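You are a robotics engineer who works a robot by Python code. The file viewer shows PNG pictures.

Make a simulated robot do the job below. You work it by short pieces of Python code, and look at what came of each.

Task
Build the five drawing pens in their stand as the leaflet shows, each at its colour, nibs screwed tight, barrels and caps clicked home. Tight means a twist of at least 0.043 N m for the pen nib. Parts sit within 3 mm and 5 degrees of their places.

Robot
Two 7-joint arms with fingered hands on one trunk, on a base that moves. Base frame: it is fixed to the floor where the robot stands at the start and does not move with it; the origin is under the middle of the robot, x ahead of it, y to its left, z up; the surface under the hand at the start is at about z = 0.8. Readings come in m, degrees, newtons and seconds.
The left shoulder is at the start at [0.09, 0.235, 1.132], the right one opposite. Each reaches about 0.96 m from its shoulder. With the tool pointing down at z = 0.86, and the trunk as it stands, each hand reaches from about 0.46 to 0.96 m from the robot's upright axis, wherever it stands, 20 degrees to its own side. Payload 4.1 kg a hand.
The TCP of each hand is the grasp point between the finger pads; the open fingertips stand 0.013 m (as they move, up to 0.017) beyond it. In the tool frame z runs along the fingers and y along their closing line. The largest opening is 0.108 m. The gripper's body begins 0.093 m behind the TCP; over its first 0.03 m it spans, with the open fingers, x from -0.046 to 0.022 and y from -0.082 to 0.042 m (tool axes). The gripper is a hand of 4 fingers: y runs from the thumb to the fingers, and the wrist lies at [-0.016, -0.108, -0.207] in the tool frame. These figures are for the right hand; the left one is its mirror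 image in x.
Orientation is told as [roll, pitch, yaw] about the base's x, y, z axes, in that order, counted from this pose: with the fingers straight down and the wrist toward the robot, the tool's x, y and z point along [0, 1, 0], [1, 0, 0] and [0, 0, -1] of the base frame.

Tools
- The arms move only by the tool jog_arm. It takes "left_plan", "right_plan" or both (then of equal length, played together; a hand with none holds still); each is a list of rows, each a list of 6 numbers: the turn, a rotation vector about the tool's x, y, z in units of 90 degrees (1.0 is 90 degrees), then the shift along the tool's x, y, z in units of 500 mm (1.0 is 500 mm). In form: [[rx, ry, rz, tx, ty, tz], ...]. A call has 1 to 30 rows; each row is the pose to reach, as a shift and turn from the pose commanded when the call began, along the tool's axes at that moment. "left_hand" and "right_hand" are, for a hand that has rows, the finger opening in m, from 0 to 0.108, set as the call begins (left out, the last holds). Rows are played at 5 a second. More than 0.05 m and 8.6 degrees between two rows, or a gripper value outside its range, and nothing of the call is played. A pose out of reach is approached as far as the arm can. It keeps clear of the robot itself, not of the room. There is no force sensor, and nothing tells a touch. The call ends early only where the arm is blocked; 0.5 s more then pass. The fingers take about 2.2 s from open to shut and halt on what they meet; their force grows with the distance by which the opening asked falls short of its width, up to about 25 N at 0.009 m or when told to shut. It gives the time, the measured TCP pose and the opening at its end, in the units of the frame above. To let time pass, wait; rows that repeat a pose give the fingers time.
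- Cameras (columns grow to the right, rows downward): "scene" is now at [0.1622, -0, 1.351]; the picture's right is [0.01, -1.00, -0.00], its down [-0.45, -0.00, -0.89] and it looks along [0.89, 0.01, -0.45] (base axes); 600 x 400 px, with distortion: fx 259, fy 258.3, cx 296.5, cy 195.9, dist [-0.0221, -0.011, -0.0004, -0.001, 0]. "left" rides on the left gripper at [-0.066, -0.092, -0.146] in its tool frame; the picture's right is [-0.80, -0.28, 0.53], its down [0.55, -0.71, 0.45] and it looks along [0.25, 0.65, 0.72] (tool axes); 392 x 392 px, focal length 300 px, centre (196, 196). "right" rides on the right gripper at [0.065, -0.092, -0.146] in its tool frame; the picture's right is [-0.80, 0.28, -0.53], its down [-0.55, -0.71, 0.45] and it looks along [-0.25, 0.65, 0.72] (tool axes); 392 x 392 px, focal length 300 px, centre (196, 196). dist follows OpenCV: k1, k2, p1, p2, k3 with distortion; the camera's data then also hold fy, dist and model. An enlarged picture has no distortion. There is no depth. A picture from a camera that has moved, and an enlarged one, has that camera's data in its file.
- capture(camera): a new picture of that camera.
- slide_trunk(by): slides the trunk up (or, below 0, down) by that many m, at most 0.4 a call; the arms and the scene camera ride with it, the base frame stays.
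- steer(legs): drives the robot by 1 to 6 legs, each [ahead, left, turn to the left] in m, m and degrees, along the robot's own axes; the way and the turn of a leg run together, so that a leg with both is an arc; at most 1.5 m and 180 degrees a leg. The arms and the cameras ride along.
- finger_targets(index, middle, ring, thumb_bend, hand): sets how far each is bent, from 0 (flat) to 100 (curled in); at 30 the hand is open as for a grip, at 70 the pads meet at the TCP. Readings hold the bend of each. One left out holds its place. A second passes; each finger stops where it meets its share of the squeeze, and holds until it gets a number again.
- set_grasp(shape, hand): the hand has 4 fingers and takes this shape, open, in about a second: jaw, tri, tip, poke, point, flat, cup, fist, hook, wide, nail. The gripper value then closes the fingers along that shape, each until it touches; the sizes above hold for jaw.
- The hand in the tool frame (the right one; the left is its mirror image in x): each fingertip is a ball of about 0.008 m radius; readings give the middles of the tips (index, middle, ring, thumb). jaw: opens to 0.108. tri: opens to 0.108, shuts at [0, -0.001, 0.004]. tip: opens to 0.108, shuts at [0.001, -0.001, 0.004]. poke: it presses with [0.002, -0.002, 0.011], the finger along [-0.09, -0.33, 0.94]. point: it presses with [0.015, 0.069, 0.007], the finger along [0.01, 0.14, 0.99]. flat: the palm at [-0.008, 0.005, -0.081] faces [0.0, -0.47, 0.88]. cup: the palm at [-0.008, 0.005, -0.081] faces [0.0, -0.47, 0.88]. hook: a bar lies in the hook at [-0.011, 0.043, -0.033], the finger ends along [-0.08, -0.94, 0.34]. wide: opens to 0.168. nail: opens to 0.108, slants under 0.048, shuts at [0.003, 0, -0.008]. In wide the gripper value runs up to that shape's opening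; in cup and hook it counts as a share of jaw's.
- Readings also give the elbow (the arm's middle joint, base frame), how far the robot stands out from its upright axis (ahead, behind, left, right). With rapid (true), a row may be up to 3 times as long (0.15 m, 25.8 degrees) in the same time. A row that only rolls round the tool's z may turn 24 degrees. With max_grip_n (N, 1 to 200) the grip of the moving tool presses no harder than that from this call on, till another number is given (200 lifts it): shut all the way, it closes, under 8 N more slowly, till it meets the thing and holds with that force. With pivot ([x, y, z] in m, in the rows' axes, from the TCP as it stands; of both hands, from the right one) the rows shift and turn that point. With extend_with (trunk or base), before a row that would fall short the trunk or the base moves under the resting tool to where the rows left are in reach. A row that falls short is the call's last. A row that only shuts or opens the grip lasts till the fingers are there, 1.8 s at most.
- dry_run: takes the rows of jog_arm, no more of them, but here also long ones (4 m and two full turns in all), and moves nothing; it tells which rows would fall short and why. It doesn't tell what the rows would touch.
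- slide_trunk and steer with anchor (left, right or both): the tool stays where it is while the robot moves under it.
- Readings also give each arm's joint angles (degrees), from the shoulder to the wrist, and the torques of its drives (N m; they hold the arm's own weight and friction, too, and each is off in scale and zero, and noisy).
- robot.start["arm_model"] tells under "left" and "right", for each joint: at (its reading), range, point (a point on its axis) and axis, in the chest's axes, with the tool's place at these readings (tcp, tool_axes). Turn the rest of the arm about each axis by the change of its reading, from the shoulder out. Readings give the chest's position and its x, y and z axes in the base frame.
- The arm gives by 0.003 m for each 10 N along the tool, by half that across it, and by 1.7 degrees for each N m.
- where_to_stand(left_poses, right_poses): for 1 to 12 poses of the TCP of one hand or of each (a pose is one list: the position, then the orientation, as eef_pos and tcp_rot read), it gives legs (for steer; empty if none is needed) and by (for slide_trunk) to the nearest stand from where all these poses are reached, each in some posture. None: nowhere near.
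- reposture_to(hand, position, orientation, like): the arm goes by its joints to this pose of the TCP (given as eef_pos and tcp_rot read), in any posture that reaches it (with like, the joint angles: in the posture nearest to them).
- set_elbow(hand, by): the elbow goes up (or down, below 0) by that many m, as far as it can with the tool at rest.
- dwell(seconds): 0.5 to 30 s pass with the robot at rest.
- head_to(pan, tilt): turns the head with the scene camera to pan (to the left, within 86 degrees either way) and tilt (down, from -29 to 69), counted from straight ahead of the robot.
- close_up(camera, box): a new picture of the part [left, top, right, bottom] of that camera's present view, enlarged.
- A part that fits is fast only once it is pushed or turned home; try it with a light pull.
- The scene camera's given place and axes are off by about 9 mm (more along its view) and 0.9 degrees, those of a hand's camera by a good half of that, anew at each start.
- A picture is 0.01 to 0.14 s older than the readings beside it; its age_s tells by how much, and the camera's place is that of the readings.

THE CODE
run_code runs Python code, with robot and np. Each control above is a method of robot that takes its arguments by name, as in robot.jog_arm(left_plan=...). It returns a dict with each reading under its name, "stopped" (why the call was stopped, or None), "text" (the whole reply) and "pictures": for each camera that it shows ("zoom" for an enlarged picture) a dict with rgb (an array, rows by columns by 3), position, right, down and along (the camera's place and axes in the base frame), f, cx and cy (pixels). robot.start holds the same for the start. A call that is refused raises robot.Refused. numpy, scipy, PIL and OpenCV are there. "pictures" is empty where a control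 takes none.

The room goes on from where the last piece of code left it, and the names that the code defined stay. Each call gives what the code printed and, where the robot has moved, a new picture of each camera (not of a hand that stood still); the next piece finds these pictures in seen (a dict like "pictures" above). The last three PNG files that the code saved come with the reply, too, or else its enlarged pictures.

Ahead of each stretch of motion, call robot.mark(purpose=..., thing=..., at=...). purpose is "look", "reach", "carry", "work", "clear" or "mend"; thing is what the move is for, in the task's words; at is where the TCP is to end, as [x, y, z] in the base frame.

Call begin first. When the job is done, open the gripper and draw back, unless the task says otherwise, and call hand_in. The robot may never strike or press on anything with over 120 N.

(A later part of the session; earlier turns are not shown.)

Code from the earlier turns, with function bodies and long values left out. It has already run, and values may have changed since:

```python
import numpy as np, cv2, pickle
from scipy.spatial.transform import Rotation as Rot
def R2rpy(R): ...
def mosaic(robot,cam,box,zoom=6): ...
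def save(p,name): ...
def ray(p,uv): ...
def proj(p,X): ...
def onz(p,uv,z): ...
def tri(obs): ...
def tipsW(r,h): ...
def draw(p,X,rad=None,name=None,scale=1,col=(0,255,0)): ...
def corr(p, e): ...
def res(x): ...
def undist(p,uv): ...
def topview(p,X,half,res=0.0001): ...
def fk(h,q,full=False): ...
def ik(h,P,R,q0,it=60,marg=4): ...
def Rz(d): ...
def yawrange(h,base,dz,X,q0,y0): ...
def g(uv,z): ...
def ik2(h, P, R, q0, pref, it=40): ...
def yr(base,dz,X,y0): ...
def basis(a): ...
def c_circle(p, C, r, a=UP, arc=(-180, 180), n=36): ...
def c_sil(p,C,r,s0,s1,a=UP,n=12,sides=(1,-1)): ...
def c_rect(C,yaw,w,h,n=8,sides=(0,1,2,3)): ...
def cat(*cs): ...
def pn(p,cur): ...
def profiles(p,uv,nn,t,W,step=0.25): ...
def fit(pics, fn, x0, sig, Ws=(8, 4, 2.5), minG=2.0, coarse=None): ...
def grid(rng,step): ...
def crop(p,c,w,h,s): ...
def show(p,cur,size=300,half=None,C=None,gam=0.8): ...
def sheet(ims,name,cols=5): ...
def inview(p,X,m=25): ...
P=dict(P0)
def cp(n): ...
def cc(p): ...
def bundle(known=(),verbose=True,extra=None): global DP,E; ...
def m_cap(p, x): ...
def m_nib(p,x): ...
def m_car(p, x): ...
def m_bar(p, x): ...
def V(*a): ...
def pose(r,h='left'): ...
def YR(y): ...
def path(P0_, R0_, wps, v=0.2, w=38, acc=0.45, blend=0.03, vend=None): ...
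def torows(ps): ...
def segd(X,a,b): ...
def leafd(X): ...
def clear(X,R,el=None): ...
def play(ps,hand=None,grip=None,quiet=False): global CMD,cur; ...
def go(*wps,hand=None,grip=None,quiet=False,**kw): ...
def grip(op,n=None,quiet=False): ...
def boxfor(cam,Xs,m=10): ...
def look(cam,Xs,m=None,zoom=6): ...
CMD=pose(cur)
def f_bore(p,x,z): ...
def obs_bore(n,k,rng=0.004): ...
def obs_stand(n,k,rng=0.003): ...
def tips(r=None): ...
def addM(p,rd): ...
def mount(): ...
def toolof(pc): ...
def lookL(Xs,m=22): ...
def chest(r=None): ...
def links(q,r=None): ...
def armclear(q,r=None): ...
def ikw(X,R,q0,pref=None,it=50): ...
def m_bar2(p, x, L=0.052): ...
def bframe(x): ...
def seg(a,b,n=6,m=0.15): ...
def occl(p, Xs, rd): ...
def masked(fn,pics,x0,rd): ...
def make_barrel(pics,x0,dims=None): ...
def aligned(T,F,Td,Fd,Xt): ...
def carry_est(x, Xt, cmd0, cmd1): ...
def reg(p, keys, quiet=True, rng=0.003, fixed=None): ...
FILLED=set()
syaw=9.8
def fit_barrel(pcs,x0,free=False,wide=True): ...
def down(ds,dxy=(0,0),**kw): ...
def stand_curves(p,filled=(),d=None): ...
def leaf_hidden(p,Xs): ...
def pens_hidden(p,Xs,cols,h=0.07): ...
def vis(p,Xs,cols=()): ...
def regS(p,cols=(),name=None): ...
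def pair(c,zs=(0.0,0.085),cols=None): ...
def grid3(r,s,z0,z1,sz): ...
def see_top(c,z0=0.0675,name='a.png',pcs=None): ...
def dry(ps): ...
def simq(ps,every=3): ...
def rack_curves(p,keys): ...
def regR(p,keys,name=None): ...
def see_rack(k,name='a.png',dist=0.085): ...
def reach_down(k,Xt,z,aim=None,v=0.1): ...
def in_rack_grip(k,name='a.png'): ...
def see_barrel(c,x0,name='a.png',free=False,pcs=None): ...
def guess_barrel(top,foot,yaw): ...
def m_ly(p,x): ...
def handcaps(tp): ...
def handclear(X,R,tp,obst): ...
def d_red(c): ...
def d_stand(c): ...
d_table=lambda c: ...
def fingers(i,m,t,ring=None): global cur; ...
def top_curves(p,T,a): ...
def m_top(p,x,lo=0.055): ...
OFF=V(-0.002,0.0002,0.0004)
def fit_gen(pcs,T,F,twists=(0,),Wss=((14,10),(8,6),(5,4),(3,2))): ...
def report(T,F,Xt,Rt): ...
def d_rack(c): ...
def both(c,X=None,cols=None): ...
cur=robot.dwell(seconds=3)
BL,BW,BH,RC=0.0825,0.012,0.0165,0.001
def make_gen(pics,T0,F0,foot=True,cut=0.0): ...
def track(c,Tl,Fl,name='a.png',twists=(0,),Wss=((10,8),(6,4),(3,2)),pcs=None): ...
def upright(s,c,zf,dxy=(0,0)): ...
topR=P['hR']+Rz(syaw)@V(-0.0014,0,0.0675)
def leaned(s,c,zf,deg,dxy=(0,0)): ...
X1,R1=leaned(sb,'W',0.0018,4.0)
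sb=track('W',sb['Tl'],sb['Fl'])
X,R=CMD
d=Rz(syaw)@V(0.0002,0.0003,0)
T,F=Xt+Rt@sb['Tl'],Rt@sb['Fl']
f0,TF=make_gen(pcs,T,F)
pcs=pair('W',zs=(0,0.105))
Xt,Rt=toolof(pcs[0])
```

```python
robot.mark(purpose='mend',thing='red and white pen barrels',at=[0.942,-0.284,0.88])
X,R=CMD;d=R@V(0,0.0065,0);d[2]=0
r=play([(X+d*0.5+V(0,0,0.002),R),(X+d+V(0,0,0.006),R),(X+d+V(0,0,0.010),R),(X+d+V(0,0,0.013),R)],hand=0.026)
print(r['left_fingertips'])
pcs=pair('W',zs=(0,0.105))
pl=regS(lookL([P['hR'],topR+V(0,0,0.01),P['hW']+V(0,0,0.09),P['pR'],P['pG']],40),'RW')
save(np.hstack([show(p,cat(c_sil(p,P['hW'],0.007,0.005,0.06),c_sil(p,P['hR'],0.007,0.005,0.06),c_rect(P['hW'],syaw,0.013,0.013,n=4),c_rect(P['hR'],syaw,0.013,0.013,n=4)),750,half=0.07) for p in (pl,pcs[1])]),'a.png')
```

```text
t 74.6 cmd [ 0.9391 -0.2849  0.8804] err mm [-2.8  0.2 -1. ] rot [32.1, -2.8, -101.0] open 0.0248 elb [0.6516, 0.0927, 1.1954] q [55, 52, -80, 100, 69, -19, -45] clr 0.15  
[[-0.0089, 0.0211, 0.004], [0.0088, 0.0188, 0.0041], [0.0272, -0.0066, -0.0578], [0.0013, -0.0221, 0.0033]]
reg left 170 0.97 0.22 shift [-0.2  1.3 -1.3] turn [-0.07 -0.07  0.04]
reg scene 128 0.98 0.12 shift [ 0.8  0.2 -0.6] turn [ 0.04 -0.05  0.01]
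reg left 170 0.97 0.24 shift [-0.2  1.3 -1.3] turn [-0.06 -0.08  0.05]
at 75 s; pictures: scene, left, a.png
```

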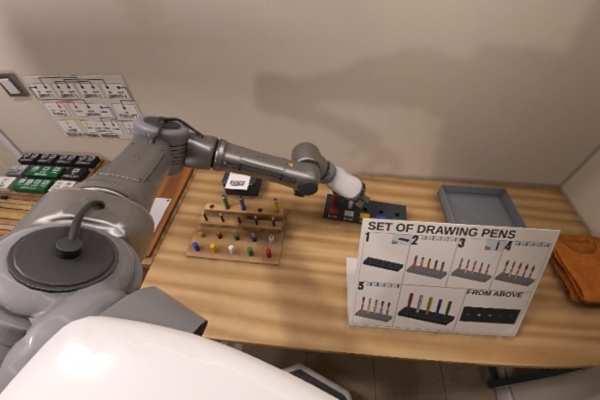

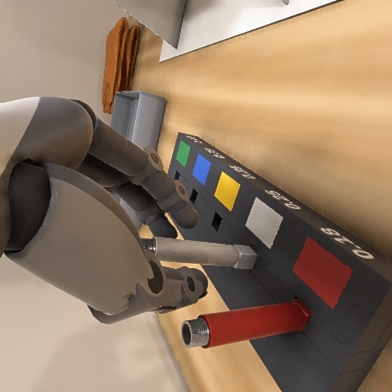

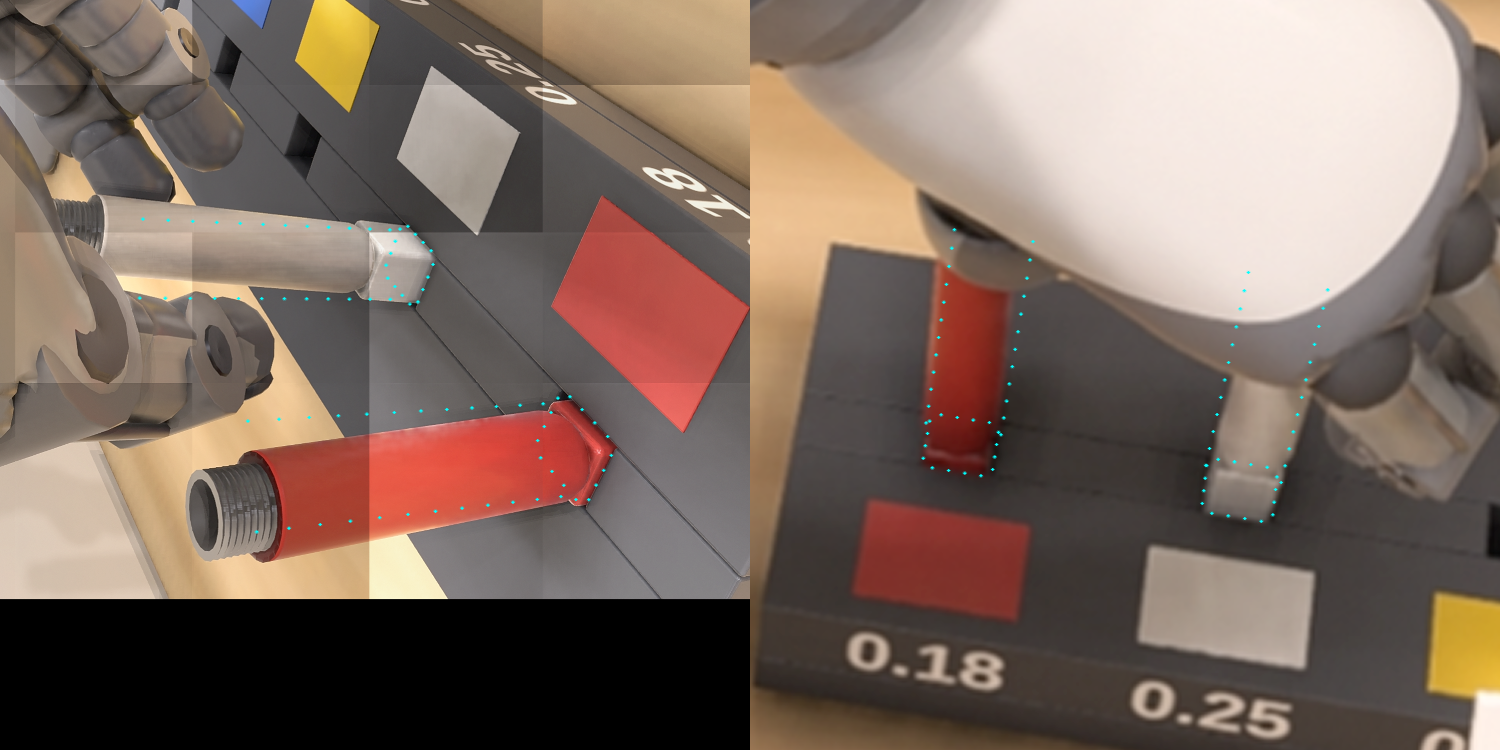

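```python
X,R=CMD
hov=P['hW']+V(0,-0.004,0.103)-OFF
r=go((X+V(0,0,0.04),R),(hov+V(0,0,0.004),-84),(hov,-80.2),v=0.12,w=30,blend=0.02)
pcs=pair('R',zs=(0,0.09),cols='RW')
def find_top(c,pcs,z0,dxy=(0,0),rng=0.003,zr=0.003):
    x=V(*(P['h'+c]+Rz(syaw)@V(*dxy,z0)),0,0);x[3:5]=(x[:2]-P['h'+c][:2])/(z0+0.004)
    for Ws,co in (((6,4),grid3(rng,0.0006,-zr,zr,0.0006)),((6,4),None),((3,2,2),None)):
        fn=masked(m_top,pcs,x,cur);x,inf=fit(pcs,fn,x,[.002,.002,.003,.05,.05],Ws=Ws,coarse=co)
    print(c,'top-hole mm',np.round(Rz(syaw).T@(x[:3]-P['h'+c])*1000,2),'tilt',np.round(np.degrees(Rz(syaw).T@V(x[3],x[4],0))[:2],2),inf['inl'],inf['med'])
    return x,[show(p,cat(fn(p,x),c_rect(P['h'+c],syaw,0.013,0.013,n=3)),500) for p in pcs]
xr,i1=find_top('R',pcs,0.0675,(0,0.005));xw,i2=find_top('W',pcs,0.0765,(0,-0.005))
sheet(i1+i2,'a.png',2)
```

```text
t 77.9 cmd [ 0.9434 -0.2877  0.9323] err mm [-1.1 -0.1 -0.1] rot [-0.1, 0.0, -80.2] open 0.025 elb [0.6968, 0.0487, 1.2554] q [68, 49, -79, 90, 100, -41, -31] clr 0.151  
reg left 179 0.98 0.21 shift [ 0.4 -0.3 -1.2] turn [-0.02 -0.09 -0.06]
reg scene 139 1.0 0.13 shift [ 0.6  0.1 -0.5] turn [ 0.02 -0.06  0.  ]
R top-hole mm [ 2.26  3.5  69.47] tilt [2.27 2.13] 0.75 0.47
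W top-hole mm [-3.51 -2.78 77.84] tilt [-2.34 -1.95] 0.79 0.39
at 78 s; pictures: scene, left, a.png
```

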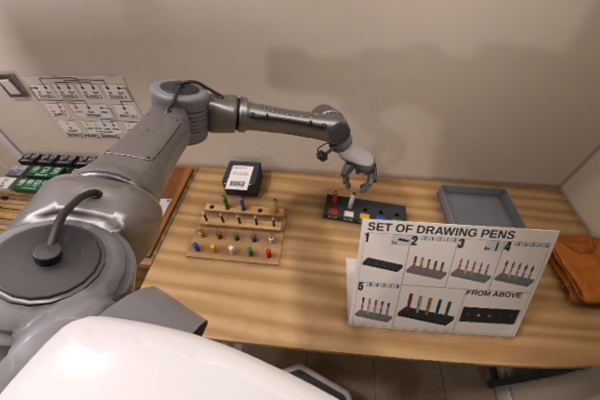

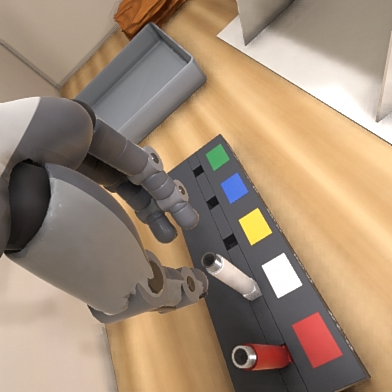

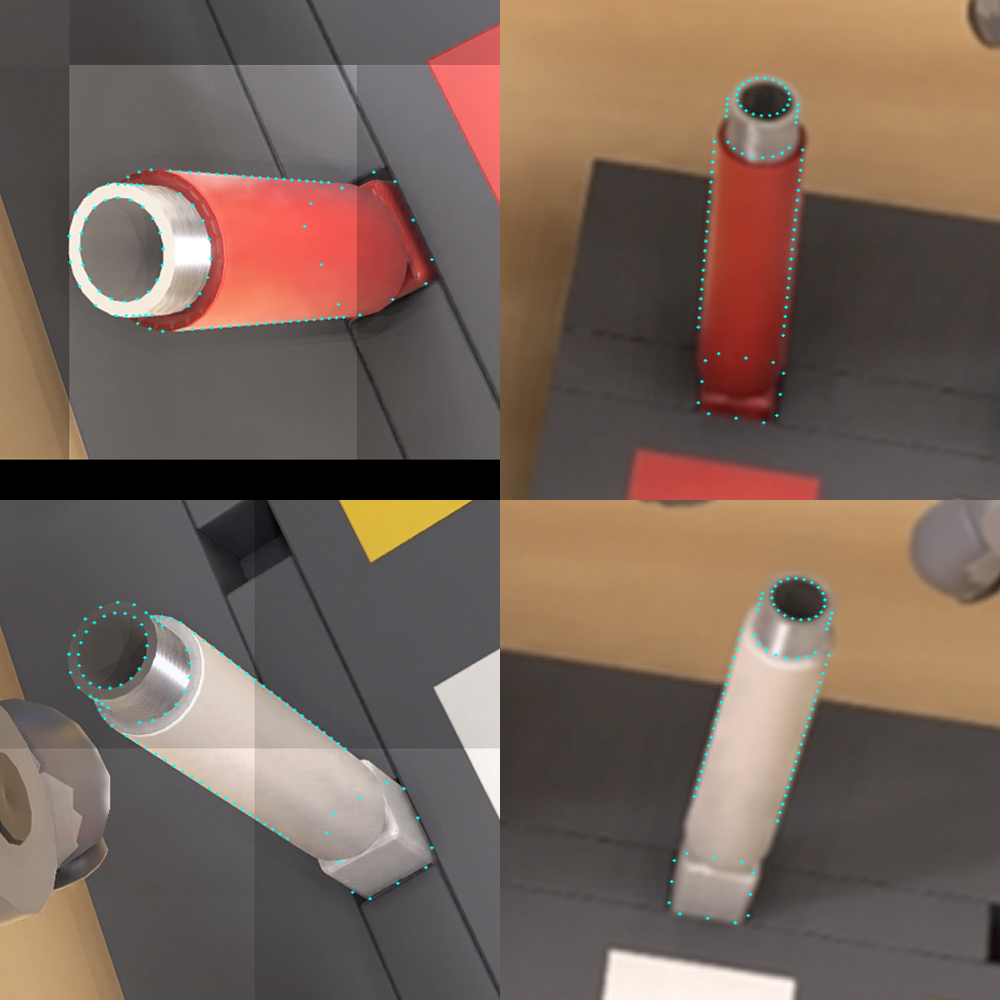

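```python
Xt,Rt=toolof(pcs[0]);off=Xt-CMD[0];print(off)
def axis_at(x,d): a=V(x[3],x[4],1);return x[:3]-a/np.linalg.norm(a)*d
AIM=V(0,0.0005,0.004)
robot.mark(purpose='reach',thing='white pen barrel',at=list(axis_at(xw,0.017)))
tg=axis_at(xw,0.021)-CMD[1]@AIM-off
r=go((V(tg[0],tg[1],CMD[0][2]-0.012),CMD[1]),(tg,CMD[1]),v=0.1,blend=0.008)
r=grip(0.004,15)
r=play([CMD,CMD]);print(r['left_fingertips'],r['left_bend'],r['left_opening'])
pcs=pair('W',zs=(0,0.09),cols='RW');Xt,Rt=toolof(pcs[0])
xw2,i2=find_top('W',pcs,0.0778,(-0.0035,-0.0028));print('in tool',Rt.T@(axis_at(xw2,0.021)-Xt)*1000);sheet(i2,'a.png',2)
```

```text
[-0.0016  0.0003  0.0018]
t 79.1 cmd [ 0.9407 -0.2858  0.8888] err mm [-2.8  0.5 -0.5] rot [-0.1, 0.0, -80.2] open 0.025 elb [0.6959, 0.0382, 1.2275] q [65, 46, -80, 86, 99, -38, -34] clr 0.151  
t 80.4 open 0.0089 bend [68.0, 69.0, 97.0, 67.0] tips [[-10.3, 12.4, 3.5], [9.5, 8.9, 3.3], [-1.1, -9.1, 2.6]] err [-2.6  0.8 -0.6]
t 81.3 cmd [ 0.9407 -0.2858  0.8888] err mm [-2.6  0.6 -0.4] rot [-0.1, 0.0, -80.2] open 0.0085 elb [0.6981, 0.0384, 1.2316] q [65, 46, -80, 86, 99, -38, -34] clr 0.151  
[[-0.0097, 0.0109, 0.0043], [0.0095, 0.0089, 0.0033], [0.026, -0.0053, -0.0712], [-0.0011, -0.0091, 0.0026]] [68.0, 69.0, 100.0, 67.0] 0.0085
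reg left 174 0.99 0.19 shift [-0.2  0.9 -1.3] turn [ 0.02 -0.09  0.01]
reg scene 135 1.0 0.12 shift [ 0.7  0.1 -0.6] turn [ 0.03 -0.06  0.  ]
W top-hole mm [-4.36 -6.15 79.52] tilt [-2.95 -4.16] 0.76 0.52
in tool [-0.3385  2.4557  1.2003]
at 81 s; pictures: scene, left, a.png
```

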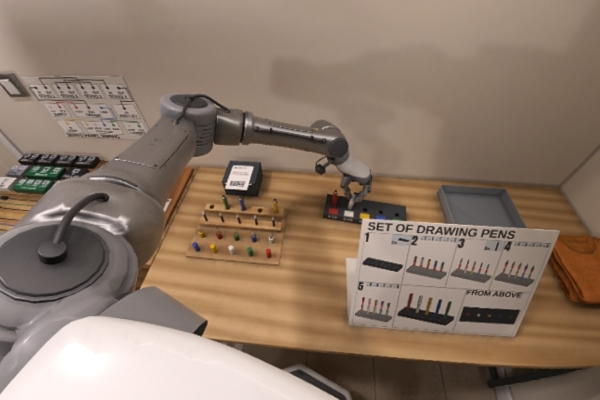

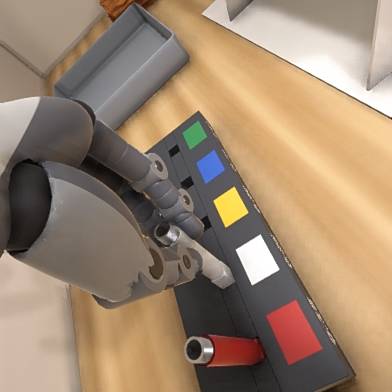

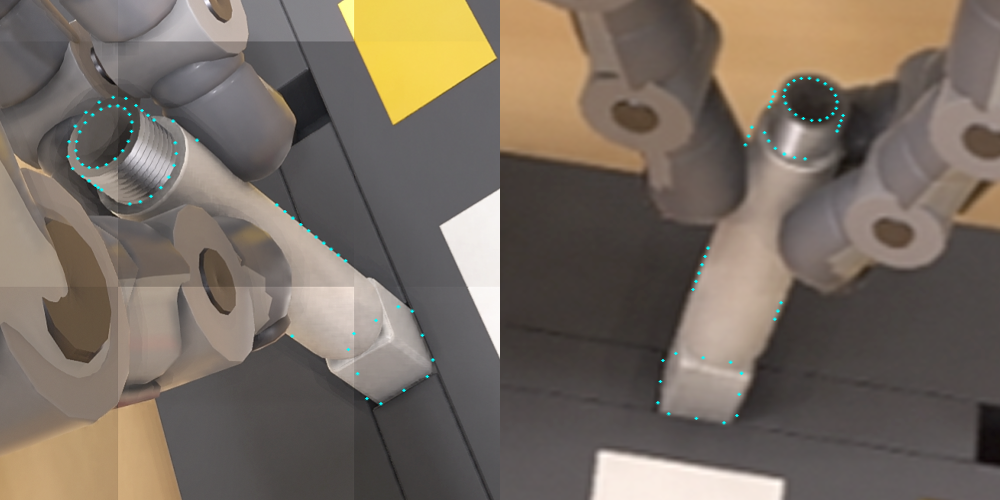

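```python
robot.mark(purpose='work',thing='white pen barrel',at=[*P['hW'][:2],0.878])
T,F=bframe([*xw2,syaw])
X1,R1=aligned(T,F,P['hW']+V(0,0,xw2[2]-P['hW'][2]),Rz(syaw),Xt)
r=play(path(*CMD,[(X1,R1),(X1-V(0,0,0.009),R1)],v=0.02,w=8,blend=0.002))
pcs=pair('W',zs=(0,0.09),cols='RW');Xt,Rt=toolof(pcs[0])
xw2,i2=find_top('W',pcs,0.071);print('in tool',Rt.T@(axis_at(xw2,0.021)-Xt)*1000,Xt-CMD[0],cur['left_fingertips']);sheet(i2,'a.png',2)
```

```text
t 83.0 cmd [ 0.9431 -0.2806  0.8796] err mm [-1.5 -0.2  2.8] rot [-3.0, -4.1, -80.1] open 0.0085 elb [0.6899, 0.0451, 1.2119] q [62, 45, -75, 81, 107, -41, -43] clr 0.17  
reg left 174 1.0 0.15 shift [ 0.7  0.2 -0.8] turn [ 0.01 -0.05 -0.03]
reg scene 135 1.0 0.13 shift [ 0.7  0.1 -0.6] turn [ 0.03 -0.06  0.01]
W top-hole mm [-0.2  -0.33 73.38] tilt [-0.08 -0.18] 0.83 0.44
in tool [-0.3333  2.9746  1.0916] [-0.002  -0.0001  0.0034] [[-0.0098, 0.0123, 0.0039], [0.0095, 0.0089, 0.0033], [0.026, -0.0053, -0.0712], [-0.0011, -0.0091, 0.0026]]
at 83 s; pictures: scene, left, a.png
```

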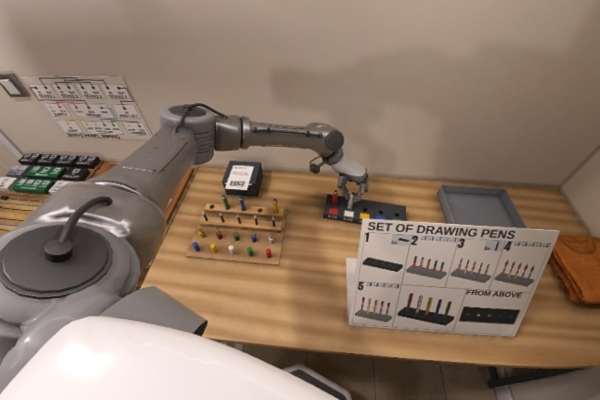

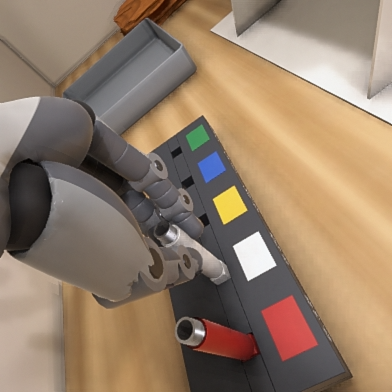

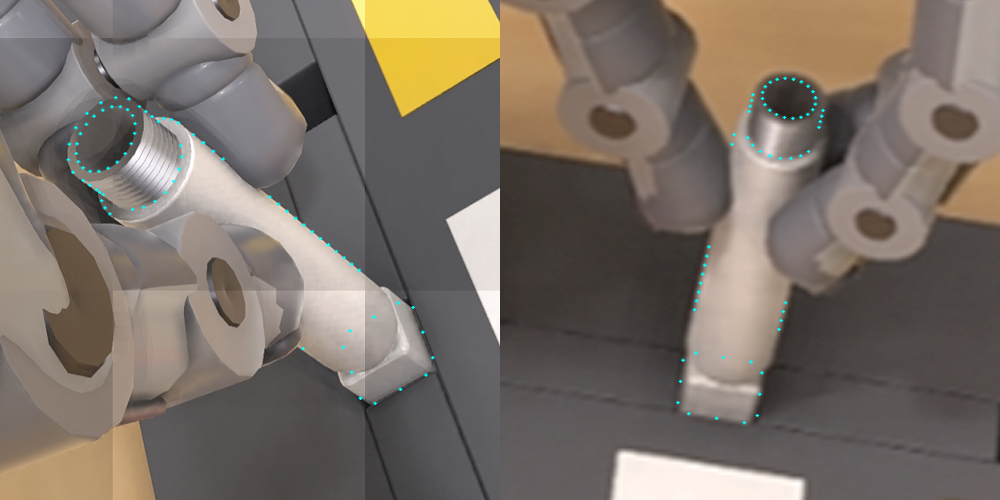

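```python
def state(c,z0,cols,dxy=(0,0),name='a.png',d=0.021):
    pcs=pair(c,zs=(0,0.09),cols=cols);Xt,Rt=toolof(pcs[0])
    x,i2=find_top(c,pcs,z0,dxy,rng=0.0018);print('  in tool',np.round(Rt.T@(axis_at(x,d)-Xt)*1000,1),'tool-cmd',np.round((Xt-CMD[0])*1000,1),'tq',cur['left_joint torques'][:4],'tips',np.round(np.array(cur['left_fingertips'])[[0,1,3]]*1000,1).tolist());sheet(i2,name,2)
    return x,Xt,Rt
r=down([2,4,6,6]);xw2,Xt,Rt=state('W',0.068,'RW')
r=down([1.5,3,3]);xw2,Xt,Rt=state('W',0.0675,'RW',name='b.png')
```

```text
t 84.3 cmd [ 0.9431 -0.2806  0.8736] err mm [-0.5  1.1  4. ] rot [-2.8, -4.2, -80.1] open 0.0086 elb [0.6899, 0.0429, 1.2094] q [62, 45, -75, 81, 107, -41, -44] clr 0.173  
reg left 174 0.99 0.15 shift [ 0.9  0.7 -1.2] turn [-0.01 -0.09  0.04]
reg scene 132 1.0 0.15 shift [ 0.7  0.1 -0.5] turn [ 0.03 -0.05  0.01]
W top-hole mm [ 0.14 -0.58 71.46] tilt [ 0.15 -0.34] 0.81 0.5
  in tool [-0.4  2.9 -0.1] tool-cmd [-1.6 -0.4  6.3] tq [18.94, 7.72, 4.35, -0.09] tips [[-10.0, 11.1, 4.2], [9.5, 8.9, 3.3], [-1.1, -9.1, 2.6]]
t 85.4 cmd [ 0.9431 -0.2806  0.8706] err mm [-0.9  0.1  4.5] rot [-2.8, -4.2, -80.1] open 0.0081 elb [0.6891, 0.0364, 1.2082] q [61, 45, -75, 80, 107, -41, -44] clr 0.172  
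reg left 174 0.99 0.14 shift [ 1.2  1.2 -0.9] turn [-0.02 -0.16  0.05]
reg scene 133 1.0 0.13 shift [ 0.8  0.1 -0.6] turn [ 0.02 -0.06 -0.  ]
W top-hole mm [-0.06 -2.08 67.51] tilt [ 0.02 -1.49] 0.76 0.43
  in tool [-0.4  3.1  0.3] tool-cmd [-1.7 -1.3  5.7] tq [19.77, 8.03, 4.72, 1.3] tips [[-9.6, 11.9, 3.8], [9.0, 9.0, 1.8], [-1.1, -9.1, 2.6]]
at 85 s; pictures: scene, left, a.png, b.png
```

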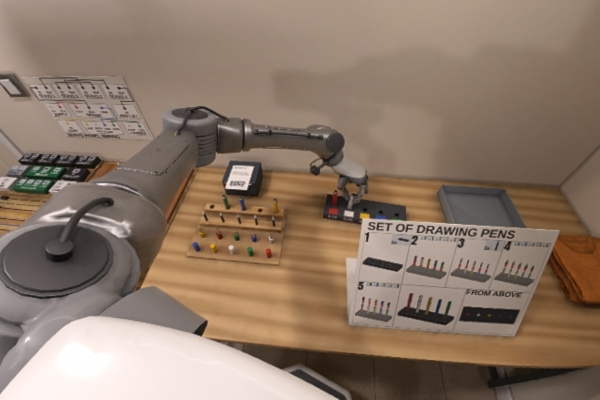

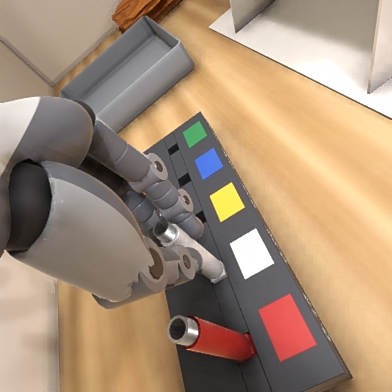

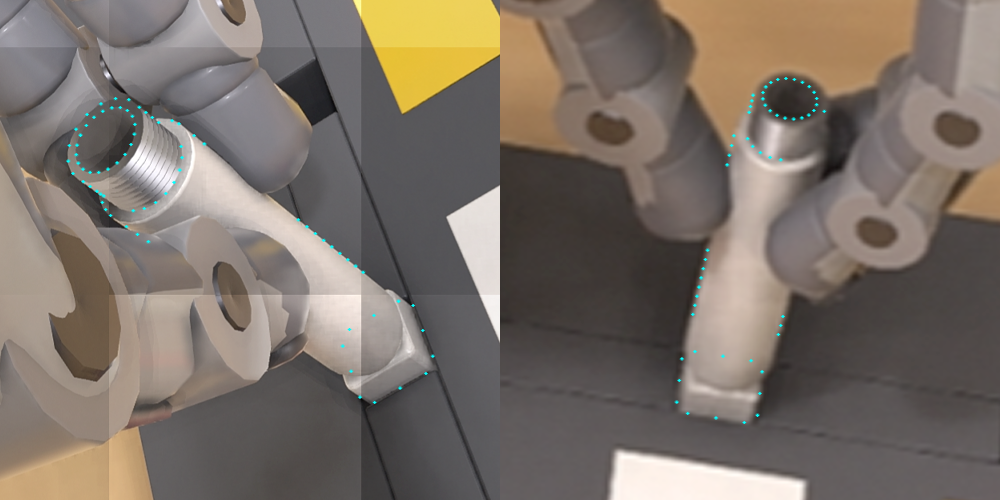

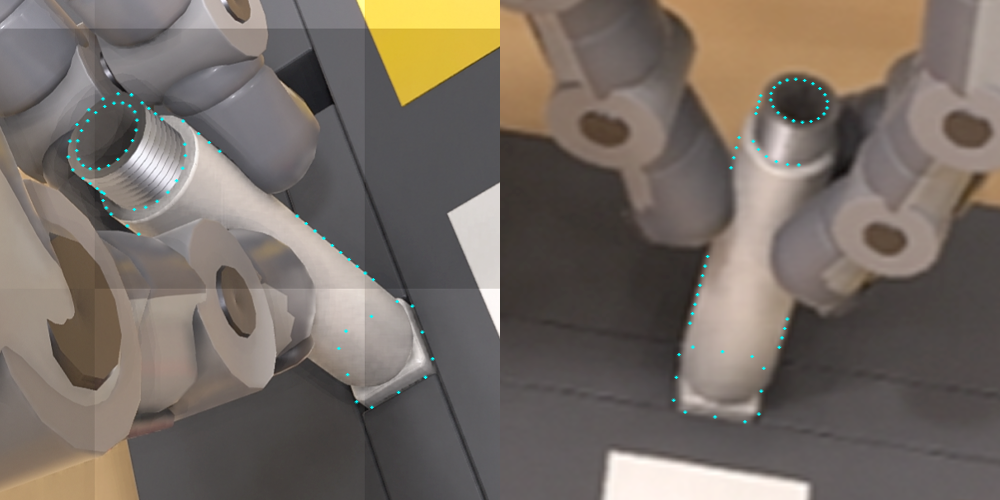

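```python
d=Rz(syaw)@V(0,0.0014,0)
r=down([0.7,1.5,1.5],dxy=d[:2]);xw2,Xt,Rt=state('W',0.0675,'RW',name='b.png')
r=down([-3,-6,-8.5,-10,-10]);xw2,Xt,Rt=state('W',0.0675,'RW')
```

```text
t 86.5 cmd [ 0.9429 -0.2792  0.8691] err mm [-0.6  0.5  6.1] rot [-2.8, -4.3, -80.1] open 0.0086 elb [0.6909, 0.0435, 1.2058] q [61, 45, -74, 80, 107, -41, -44] clr 0.174  
reg left 174 0.99 0.14 shift [ 1.2  0.8 -0.7] turn [-0.03 -0.09  0.02]
reg scene 132 1.0 0.13 shift [ 0.7  0.2 -0.6] turn [ 0.03 -0.05  0.01]
W top-hole mm [ 0.25 -0.48 67.39] tilt [ 0.27 -0.35] 0.79 0.43
  in tool [-0.5  3.9 -0.5] tool-cmd [-1.4 -0.8  6.3] tq [18.86, 9.11, 4.05, 0.82] tips [[-9.6, 11.9, 3.8], [10.0, 10.5, 2.7], [-0.8, -7.2, 1.8]]
t 88.8 cmd [ 0.9429 -0.2792  0.8791] err mm [-1.1  0.2 -1.9] rot [-3.2, -3.9, -80.2] open 0.0055 elb [0.6904, 0.0434, 1.2121] q [62, 45, -76, 81, 107, -41, -43] clr 0.173  
reg left 174 1.0 0.15 shift [ 0.3 -0.3 -1.6] turn [-0.01 -0.02 -0.04]
reg scene 135 1.0 0.12 shift [ 0.7  0.1 -0.6] turn [ 0.03 -0.07 -0.  ]
W top-hole mm [ 0.44  1.31 67.79] tilt [0.41 0.96] 0.86 0.39
  in tool [-0.3  3.1  3. ] tool-cmd [-1.5  0.1  0.2] tq [28.63, 10.95, 10.7, 2.88] tips [[-9.9, 11.3, 5.2], [9.8, 9.4, 3.3], [-0.9, -9.0, 3.0]]
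at 89 s; pictures: scene, left, b.png, a.png
```

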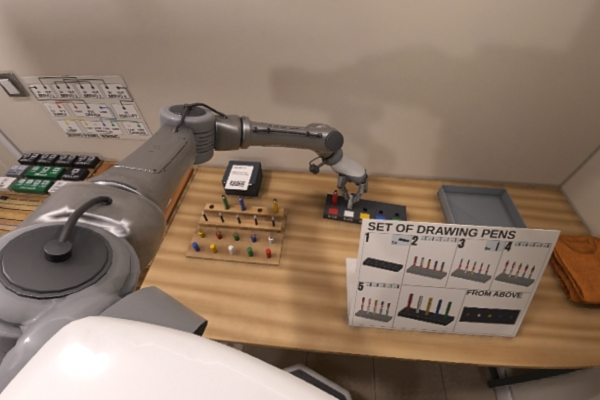

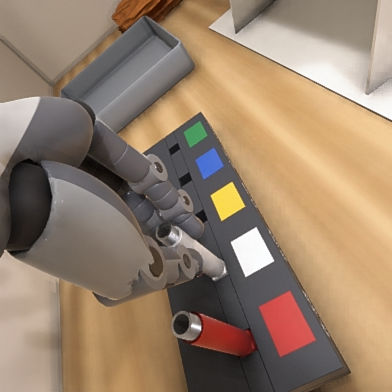

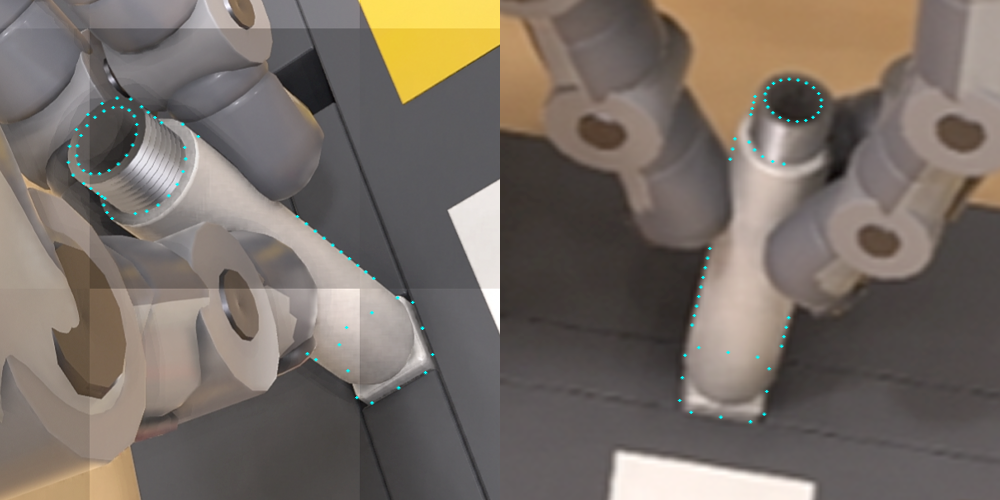

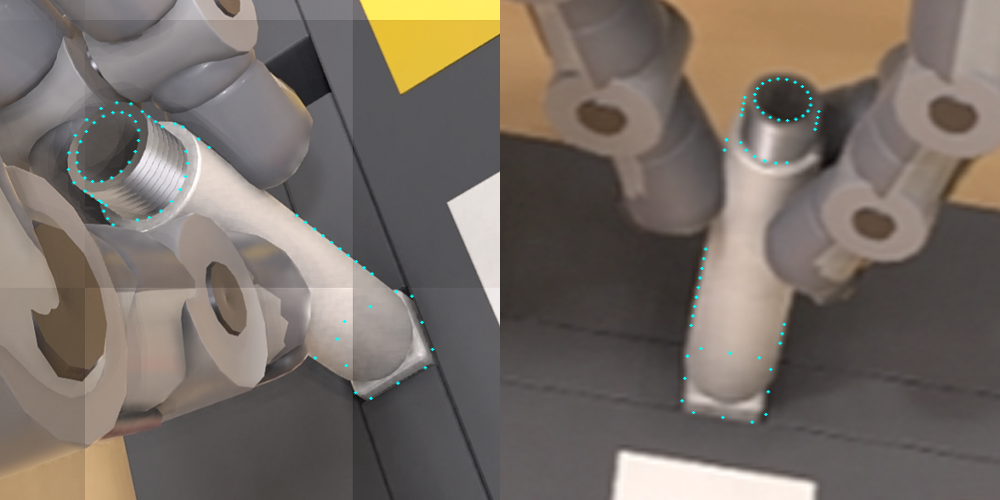

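```python
FILLED.add('W')
robot.mark(purpose='clear',thing='white pen barrel',at=[0.941,-0.279,0.92])
X,R=CMD
r=play([(X+V(0,-0.0008,-0.0015),R)]*2+[(X+V(0,-0.001,-0.001),R)],hand=0.024)
robot.mark(purpose='mend',thing='red pen barrel',at=list(axis_at(xr,0.017)))
AIM=V(-0.0003,0.0022,0.004);OFF=V(-0.0016,0.0,0.001)
tg=axis_at(xr,0.021)-YR(-80.2)@AIM-OFF
r=go((X+V(0,0,0.042),R),(V(tg[0],tg[1],0.921),-80.2),(tg,-80.2),v=0.12,blend=0.014)
pcs=pair('R',zs=(0,0.09),cols='RW');Xt,Rt=toolof(pcs[0])
xr,i1=find_top('R',pcs,0.0695,(0.0023,0.0035),rng=0.0012);print('in tool',Rt.T@(axis_at(xr,0.021)-Xt)*1000,cur['left_fingertips']);sheet(i1,'a.png',2)
```

```text
t 90.5 cmd [ 0.9429 -0.2802  0.8781] err mm [-1.3  0.1 -0.7] rot [-3.2, -3.9, -80.2] open 0.0255 elb [0.6895, 0.0429, 1.212] q [62, 45, -75, 81, 107, -41, -43] clr 0.172  
t 92.4 cmd [ 0.935  -0.2272  0.8812] err mm [-2.2  0.5  2.2] rot [-0.2, 0.0, -80.2] open 0.0255 elb [0.677, 0.0737, 1.2259] q [62, 52, -78, 87, 103, -40, -41] clr 0.194  
reg left 191 0.94 0.12 shift [ 0.2  0.1 -0.5] turn [ 0.03 -0.04  0.04]
reg scene 133 1.0 0.16 shift [ 0.5  0.1 -0.4] turn [ 0.02 -0.06  0.01]
R top-hole mm [ 2.35  3.07 68.09] tilt [1.76 2.24] 0.83 0.55
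in tool [1.0873 2.4568 6.0408] [[-0.0087, 0.0198, 0.0042], [0.0087, 0.0198, 0.0039], [0.0273, -0.0082, -0.0604], [0.0009, -0.0201, 0.0026]]
at 92 s; pictures: scene, left, a.png
```

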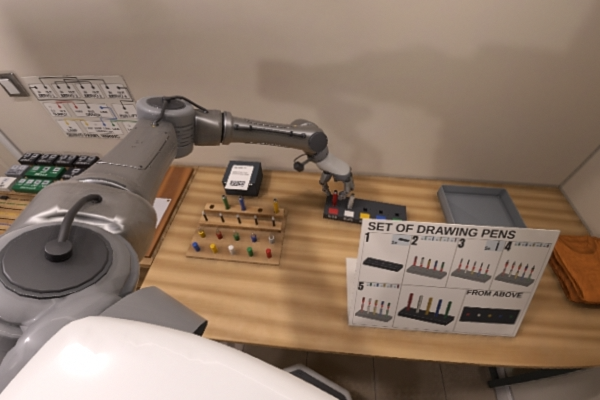

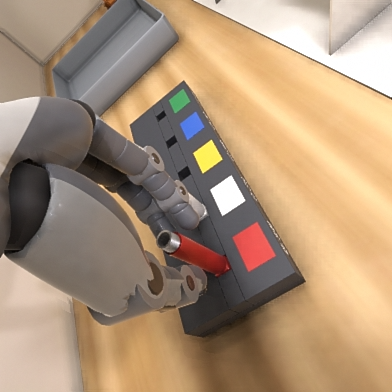

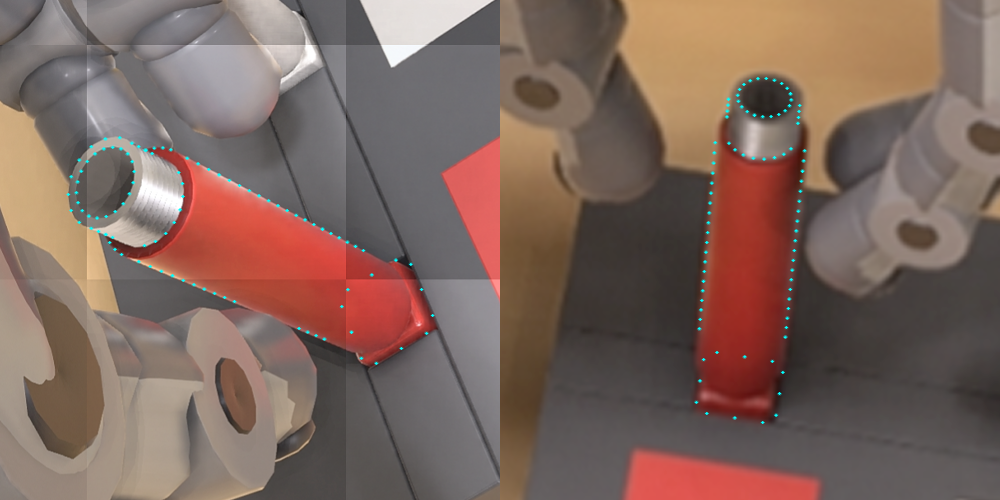

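```python
r=grip(0.004,15)
xr,Xt,Rt=state('R',0.0685,'RW',dxy=(0.0015,0.003),name='b.png')
T,F=bframe([*xr,syaw]);z=xr[2]-P['hR'][2]
X1,R1=aligned(T,F,P['hR']+V(0,0,z),Rz(syaw),Xt)
r=play(path(*CMD,[(X1,R1),(X1-V(0,0,z-0.0675+0.0075),R1)],v=0.015,w=8,blend=0.002)+[(X1-V(0,0,z-0.0675+0.0075),R1)])
xr,Xt,Rt=state('R',0.0675,'RW')
```

```text
t 93.7 open 0.0098 bend [68.0, 67.0, 97.0, 66.0] tips [[-8.9, 11.7, 3.3], [10.1, 12.3, 4.0], [-1.4, -11.2, 2.1]] err [-2.2  0.2  2.1]
reg left 193 0.95 0.11 shift [ 0.2 -0.  -0.5] turn [ 0.02 -0.01  0.03]
reg scene 134 1.0 0.14 shift [ 0.6  0.1 -0.4] turn [ 0.03 -0.06  0.  ]
R top-hole mm [ 1.88  3.81 68.  ] tilt [1.42 2.74] 0.93 0.33
  in tool [0.7 1.7 6.1] tool-cmd [-2.6 -0.6  1.6] tq [23.83, 11.19, 7.91, 0.63] tips [[-8.9, 11.7, 3.3], [10.1, 12.3, 4.0], [-1.4, -11.2, 2.1]]
t 95.6 cmd [ 0.9341 -0.2305  0.8733] err mm [-1.3  0.8  6.3] rot [1.5, 2.5, -80.3] open 0.0086 elb [0.6825, 0.072, 1.2354] q [64, 51, -82, 89, 99, -38, -36] clr 0.185  
reg left 193 0.95 0.15 shift [ 0.7  0.9 -0.4] turn [ 0.02  0.06 -0.03]
reg scene 132 1.0 0.14 shift [ 0.6  0.1 -0.4] turn [ 0.02 -0.05  0.01]
R top-hole mm [ 2.1  -0.6  67.16] tilt [ 1.63 -0.53] 0.96 0.32
  in tool [1.  1.8 3.6] tool-cmd [-1.3 -0.5  6.3] tq [17.97, 9.19, 3.25, 0.04] tips [[-8.9, 8.2, 2.1], [9.2, 9.8, 4.3], [-1.1, -10.4, 2.4]]
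at 96 s; pictures: scene, left, b.png, a.png
```

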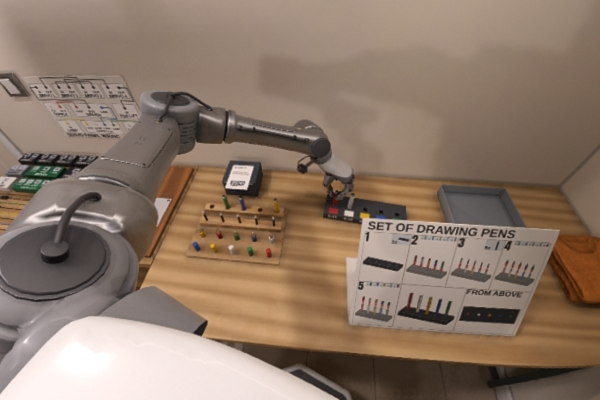

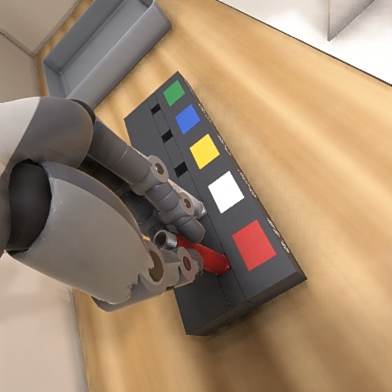

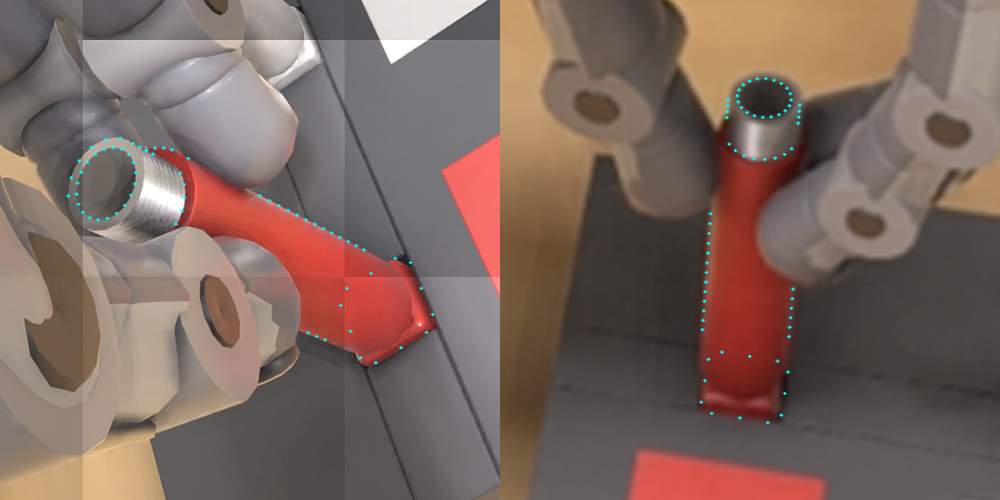

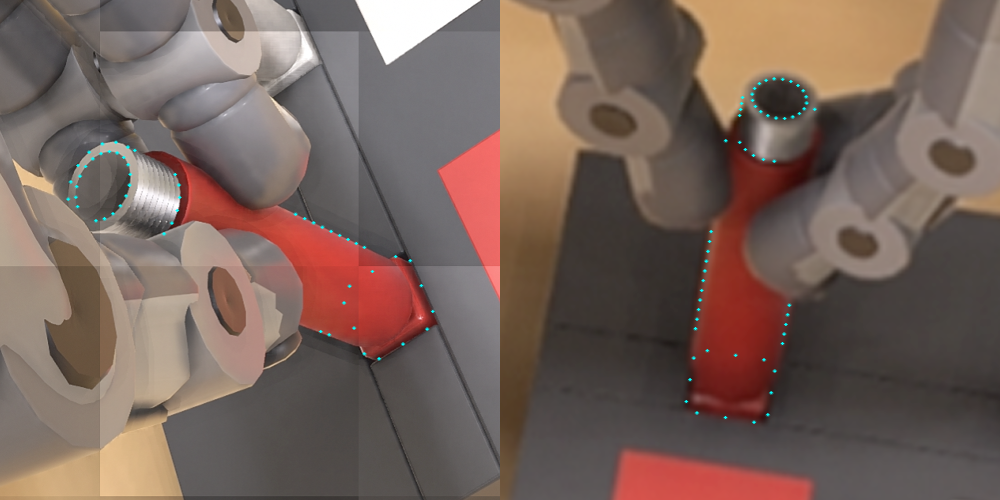

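```python
robot.mark(purpose='work',thing='red pen barrel',at=[*P['hR'][:2],0.881])
r=down([-2,-5,-8,-9.5,-9.5],dxy=(-0.0007,0.0));xr,Xt,Rt=state('R',0.0675,'RW')
```

```text
t 97.1 cmd [ 0.9334 -0.2305  0.8828] err mm [-1.5  0.8 -0.4] rot [1.3, 2.5, -80.2] open 0.0071 elb [0.6805, 0.0733, 1.2376] q [64, 52, -82, 90, 98, -38, -35] clr 0.184  
reg left 193 0.95 0.14 shift [ 0.   1.  -1.2] turn [-0.06  0.05 -0.  ]
reg scene 134 1.0 0.13 shift [ 0.7  0.2 -0.7] turn [ 0.03 -0.06  0.01]
R top-hole mm [ 0.51  0.7  67.42] tilt [0.47 0.39] 0.93 0.24
  in tool [0.9 1.8 6. ] tool-cmd [-1.8  0.1 -0.5] tq [26.89, 10.88, 9.09, 0.27] tips [[-8.3, 9.7, 3.8], [10.0, 10.7, 3.7], [-1.1, -9.4, 4.0]]
at 97 s; pictures: scene, a.png
```

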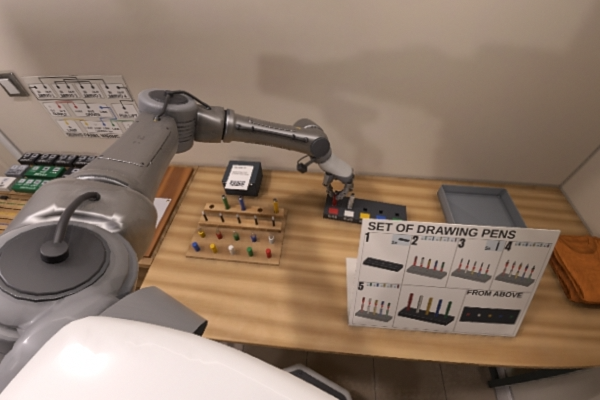

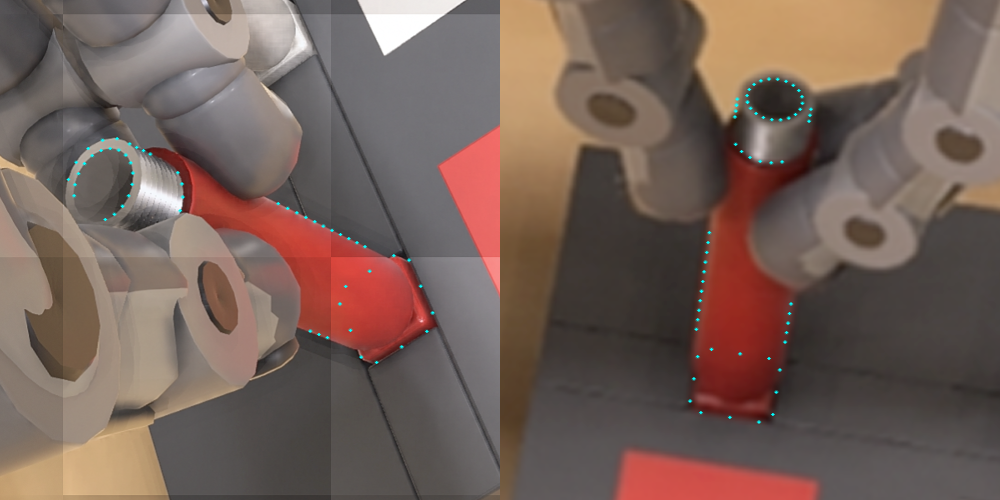

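```python
src21=r'''
def release(op=0.024,dz=-0.001,dxy=(0,0)):
    X,R=CMD;return play([(X+V(dxy[0],dxy[1],dz),R)]*3,hand=op,quiet=True)
def transit(tgt,yaw,zs,via=None,hand=None,v=0.2,grip=None,blend=0.022):
    X,R=CMD;Rn=YR(yaw) if np.isscalar(yaw) else yaw
    wps=[(V(X[0],X[1],max(zs,X[2]+1e-4)),R)]+([(V(via[0],via[1],zs),Rn)] if via is not None else [])+[(V(tgt[0],tgt[1],max(zs,tgt[2]+1e-4)),Rn),(np.array(tgt),Rn)]
    ps=path(X,R,wps,v=v,blend=blend);sq=simq(ps)
    assert all(a[0] for a in sq[-3:]) and min(a[2] for a in sq)>0.012,sq
    d=dry(ps);assert d.startswith('every'),d
    return play(ps,hand,grip)
def hover(k,yaw,dz,aim,zs=0.935,**kw):
    t=P[k]-YR(yaw)@V(aim[0],aim[1],0)-OFF;t[2]=P[k][2]+dz
    return transit(t,yaw,zs,**kw)
def descend(k,Xt,dz,aim,v=0.1):
    off=Xt-CMD[0];t=P[k]-CMD[1]@V(aim[0],aim[1],0);t[2]=P[k][2]+dz;t=t-off
    return go((V(t[0],t[1],CMD[0][2]-0.01),CMD[1]),(t,CMD[1]),v=v,blend=0.008)
'''
open('h.py','a').write(src21); exec(src21)
robot.mark(purpose='clear',thing='red pen barrel',at=[0.933,-0.23,0.93])
release(dxy=(0,-0.0005))
robot.mark(purpose='reach',thing='yellow pen barrel',at=[*P['bY'][:2],0.876])
AIMB=(0,0.002)
r=hover('bY',-73.6,0.022,AIMB)
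Xt,Rt,q_=see_rack('bY',dist=0.125)
```

```text
t 101.3 cmd [ 0.8348 -0.0595  0.9146] err mm [-1.8  0.4 -1. ] rot [0.0, 0.0, -73.6] open 0.0275 elb [0.5615, 0.2023, 1.3008] q [54, 79, -78, 109, 107, -33, -44] clr 0.267  
regR 183 0.79 0.49 shift [-0.1  0.6 -0.9] turn [0.03 0.19 0.01]
bY in tool [-0.2  1.1 22.8] tool-cmd [-1.3 -0.8  0.8] rpy [  0.24  -0.05 -73.59] tips [[-9.0, 19.8, 3.1], [1.1, -22.0, 2.9]]
at 101 s; pictures: scene, left, a.png
```

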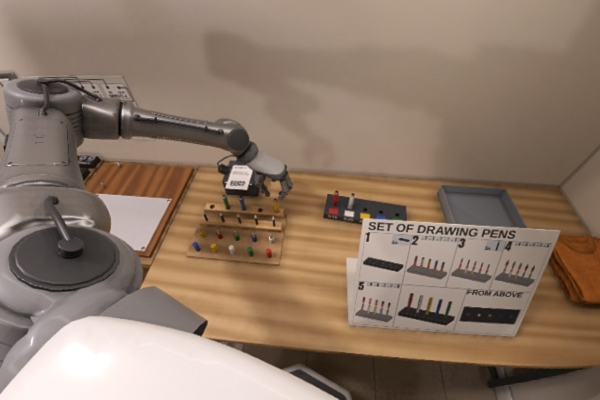

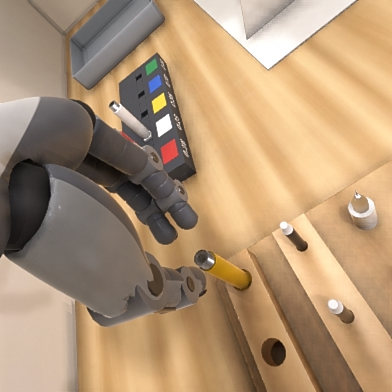

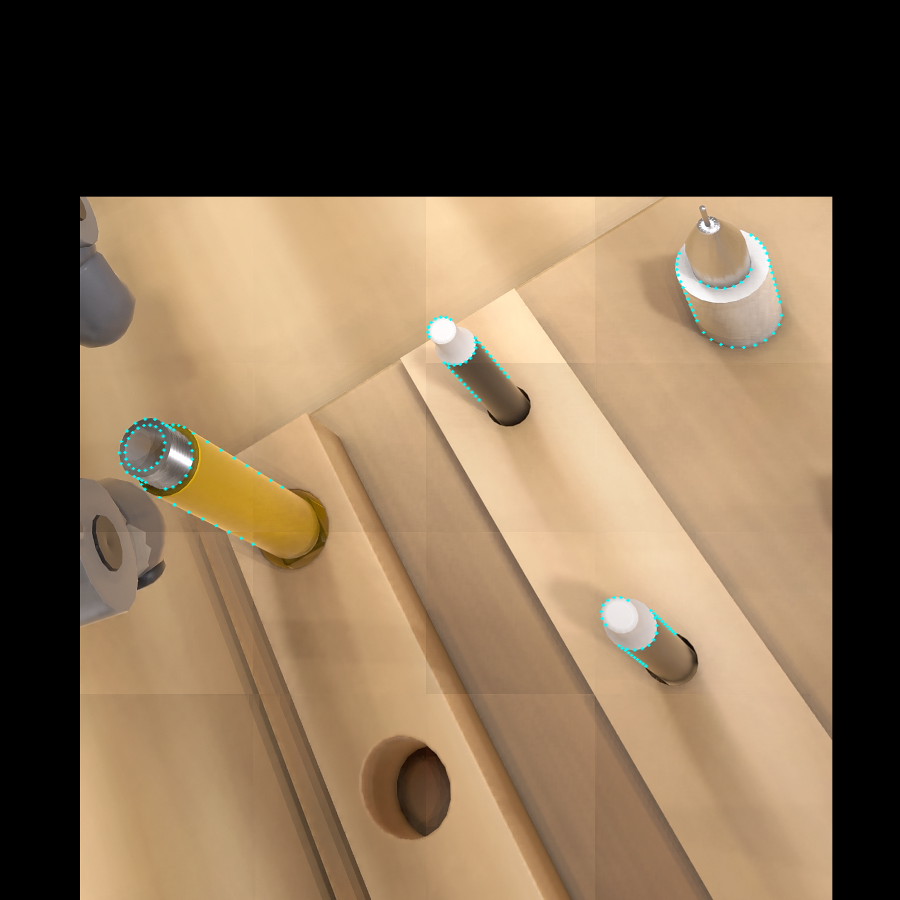

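```python
r=descend('bY',Xt,-0.018,AIMB)
r=grip(0.004,15)
in_rack_grip('bY')
```

```text
t 102.5 cmd [ 0.8345 -0.0587  0.8738] err mm [-1.   0.9  1.6] rot [-0.1, 0.0, -73.6] open 0.0275 elb [0.5685, 0.1953, 1.2757] q [52, 75, -79, 105, 107, -31, -47] clr 0.276  
t 104.2 open 0.0057 bend [67.0, 71.0, 98.0, 68.0] tips [[-9.7, 11.0, 4.7], [10.5, 3.7, 1.8], [-0.8, -11.2, 1.3]] err [-0.8  0.6  1.9]
regR 116 0.85 0.44 shift [-0.6  1.3 -0. ] turn [0.02 0.16 0.02]
moved [-2.7 -0.5 -0.6] tilt [-1.17  0.18] 0.54 top in tool [ -3.1   1.3 -17.9]
at 104 s; pictures: scene, left, a.png
```

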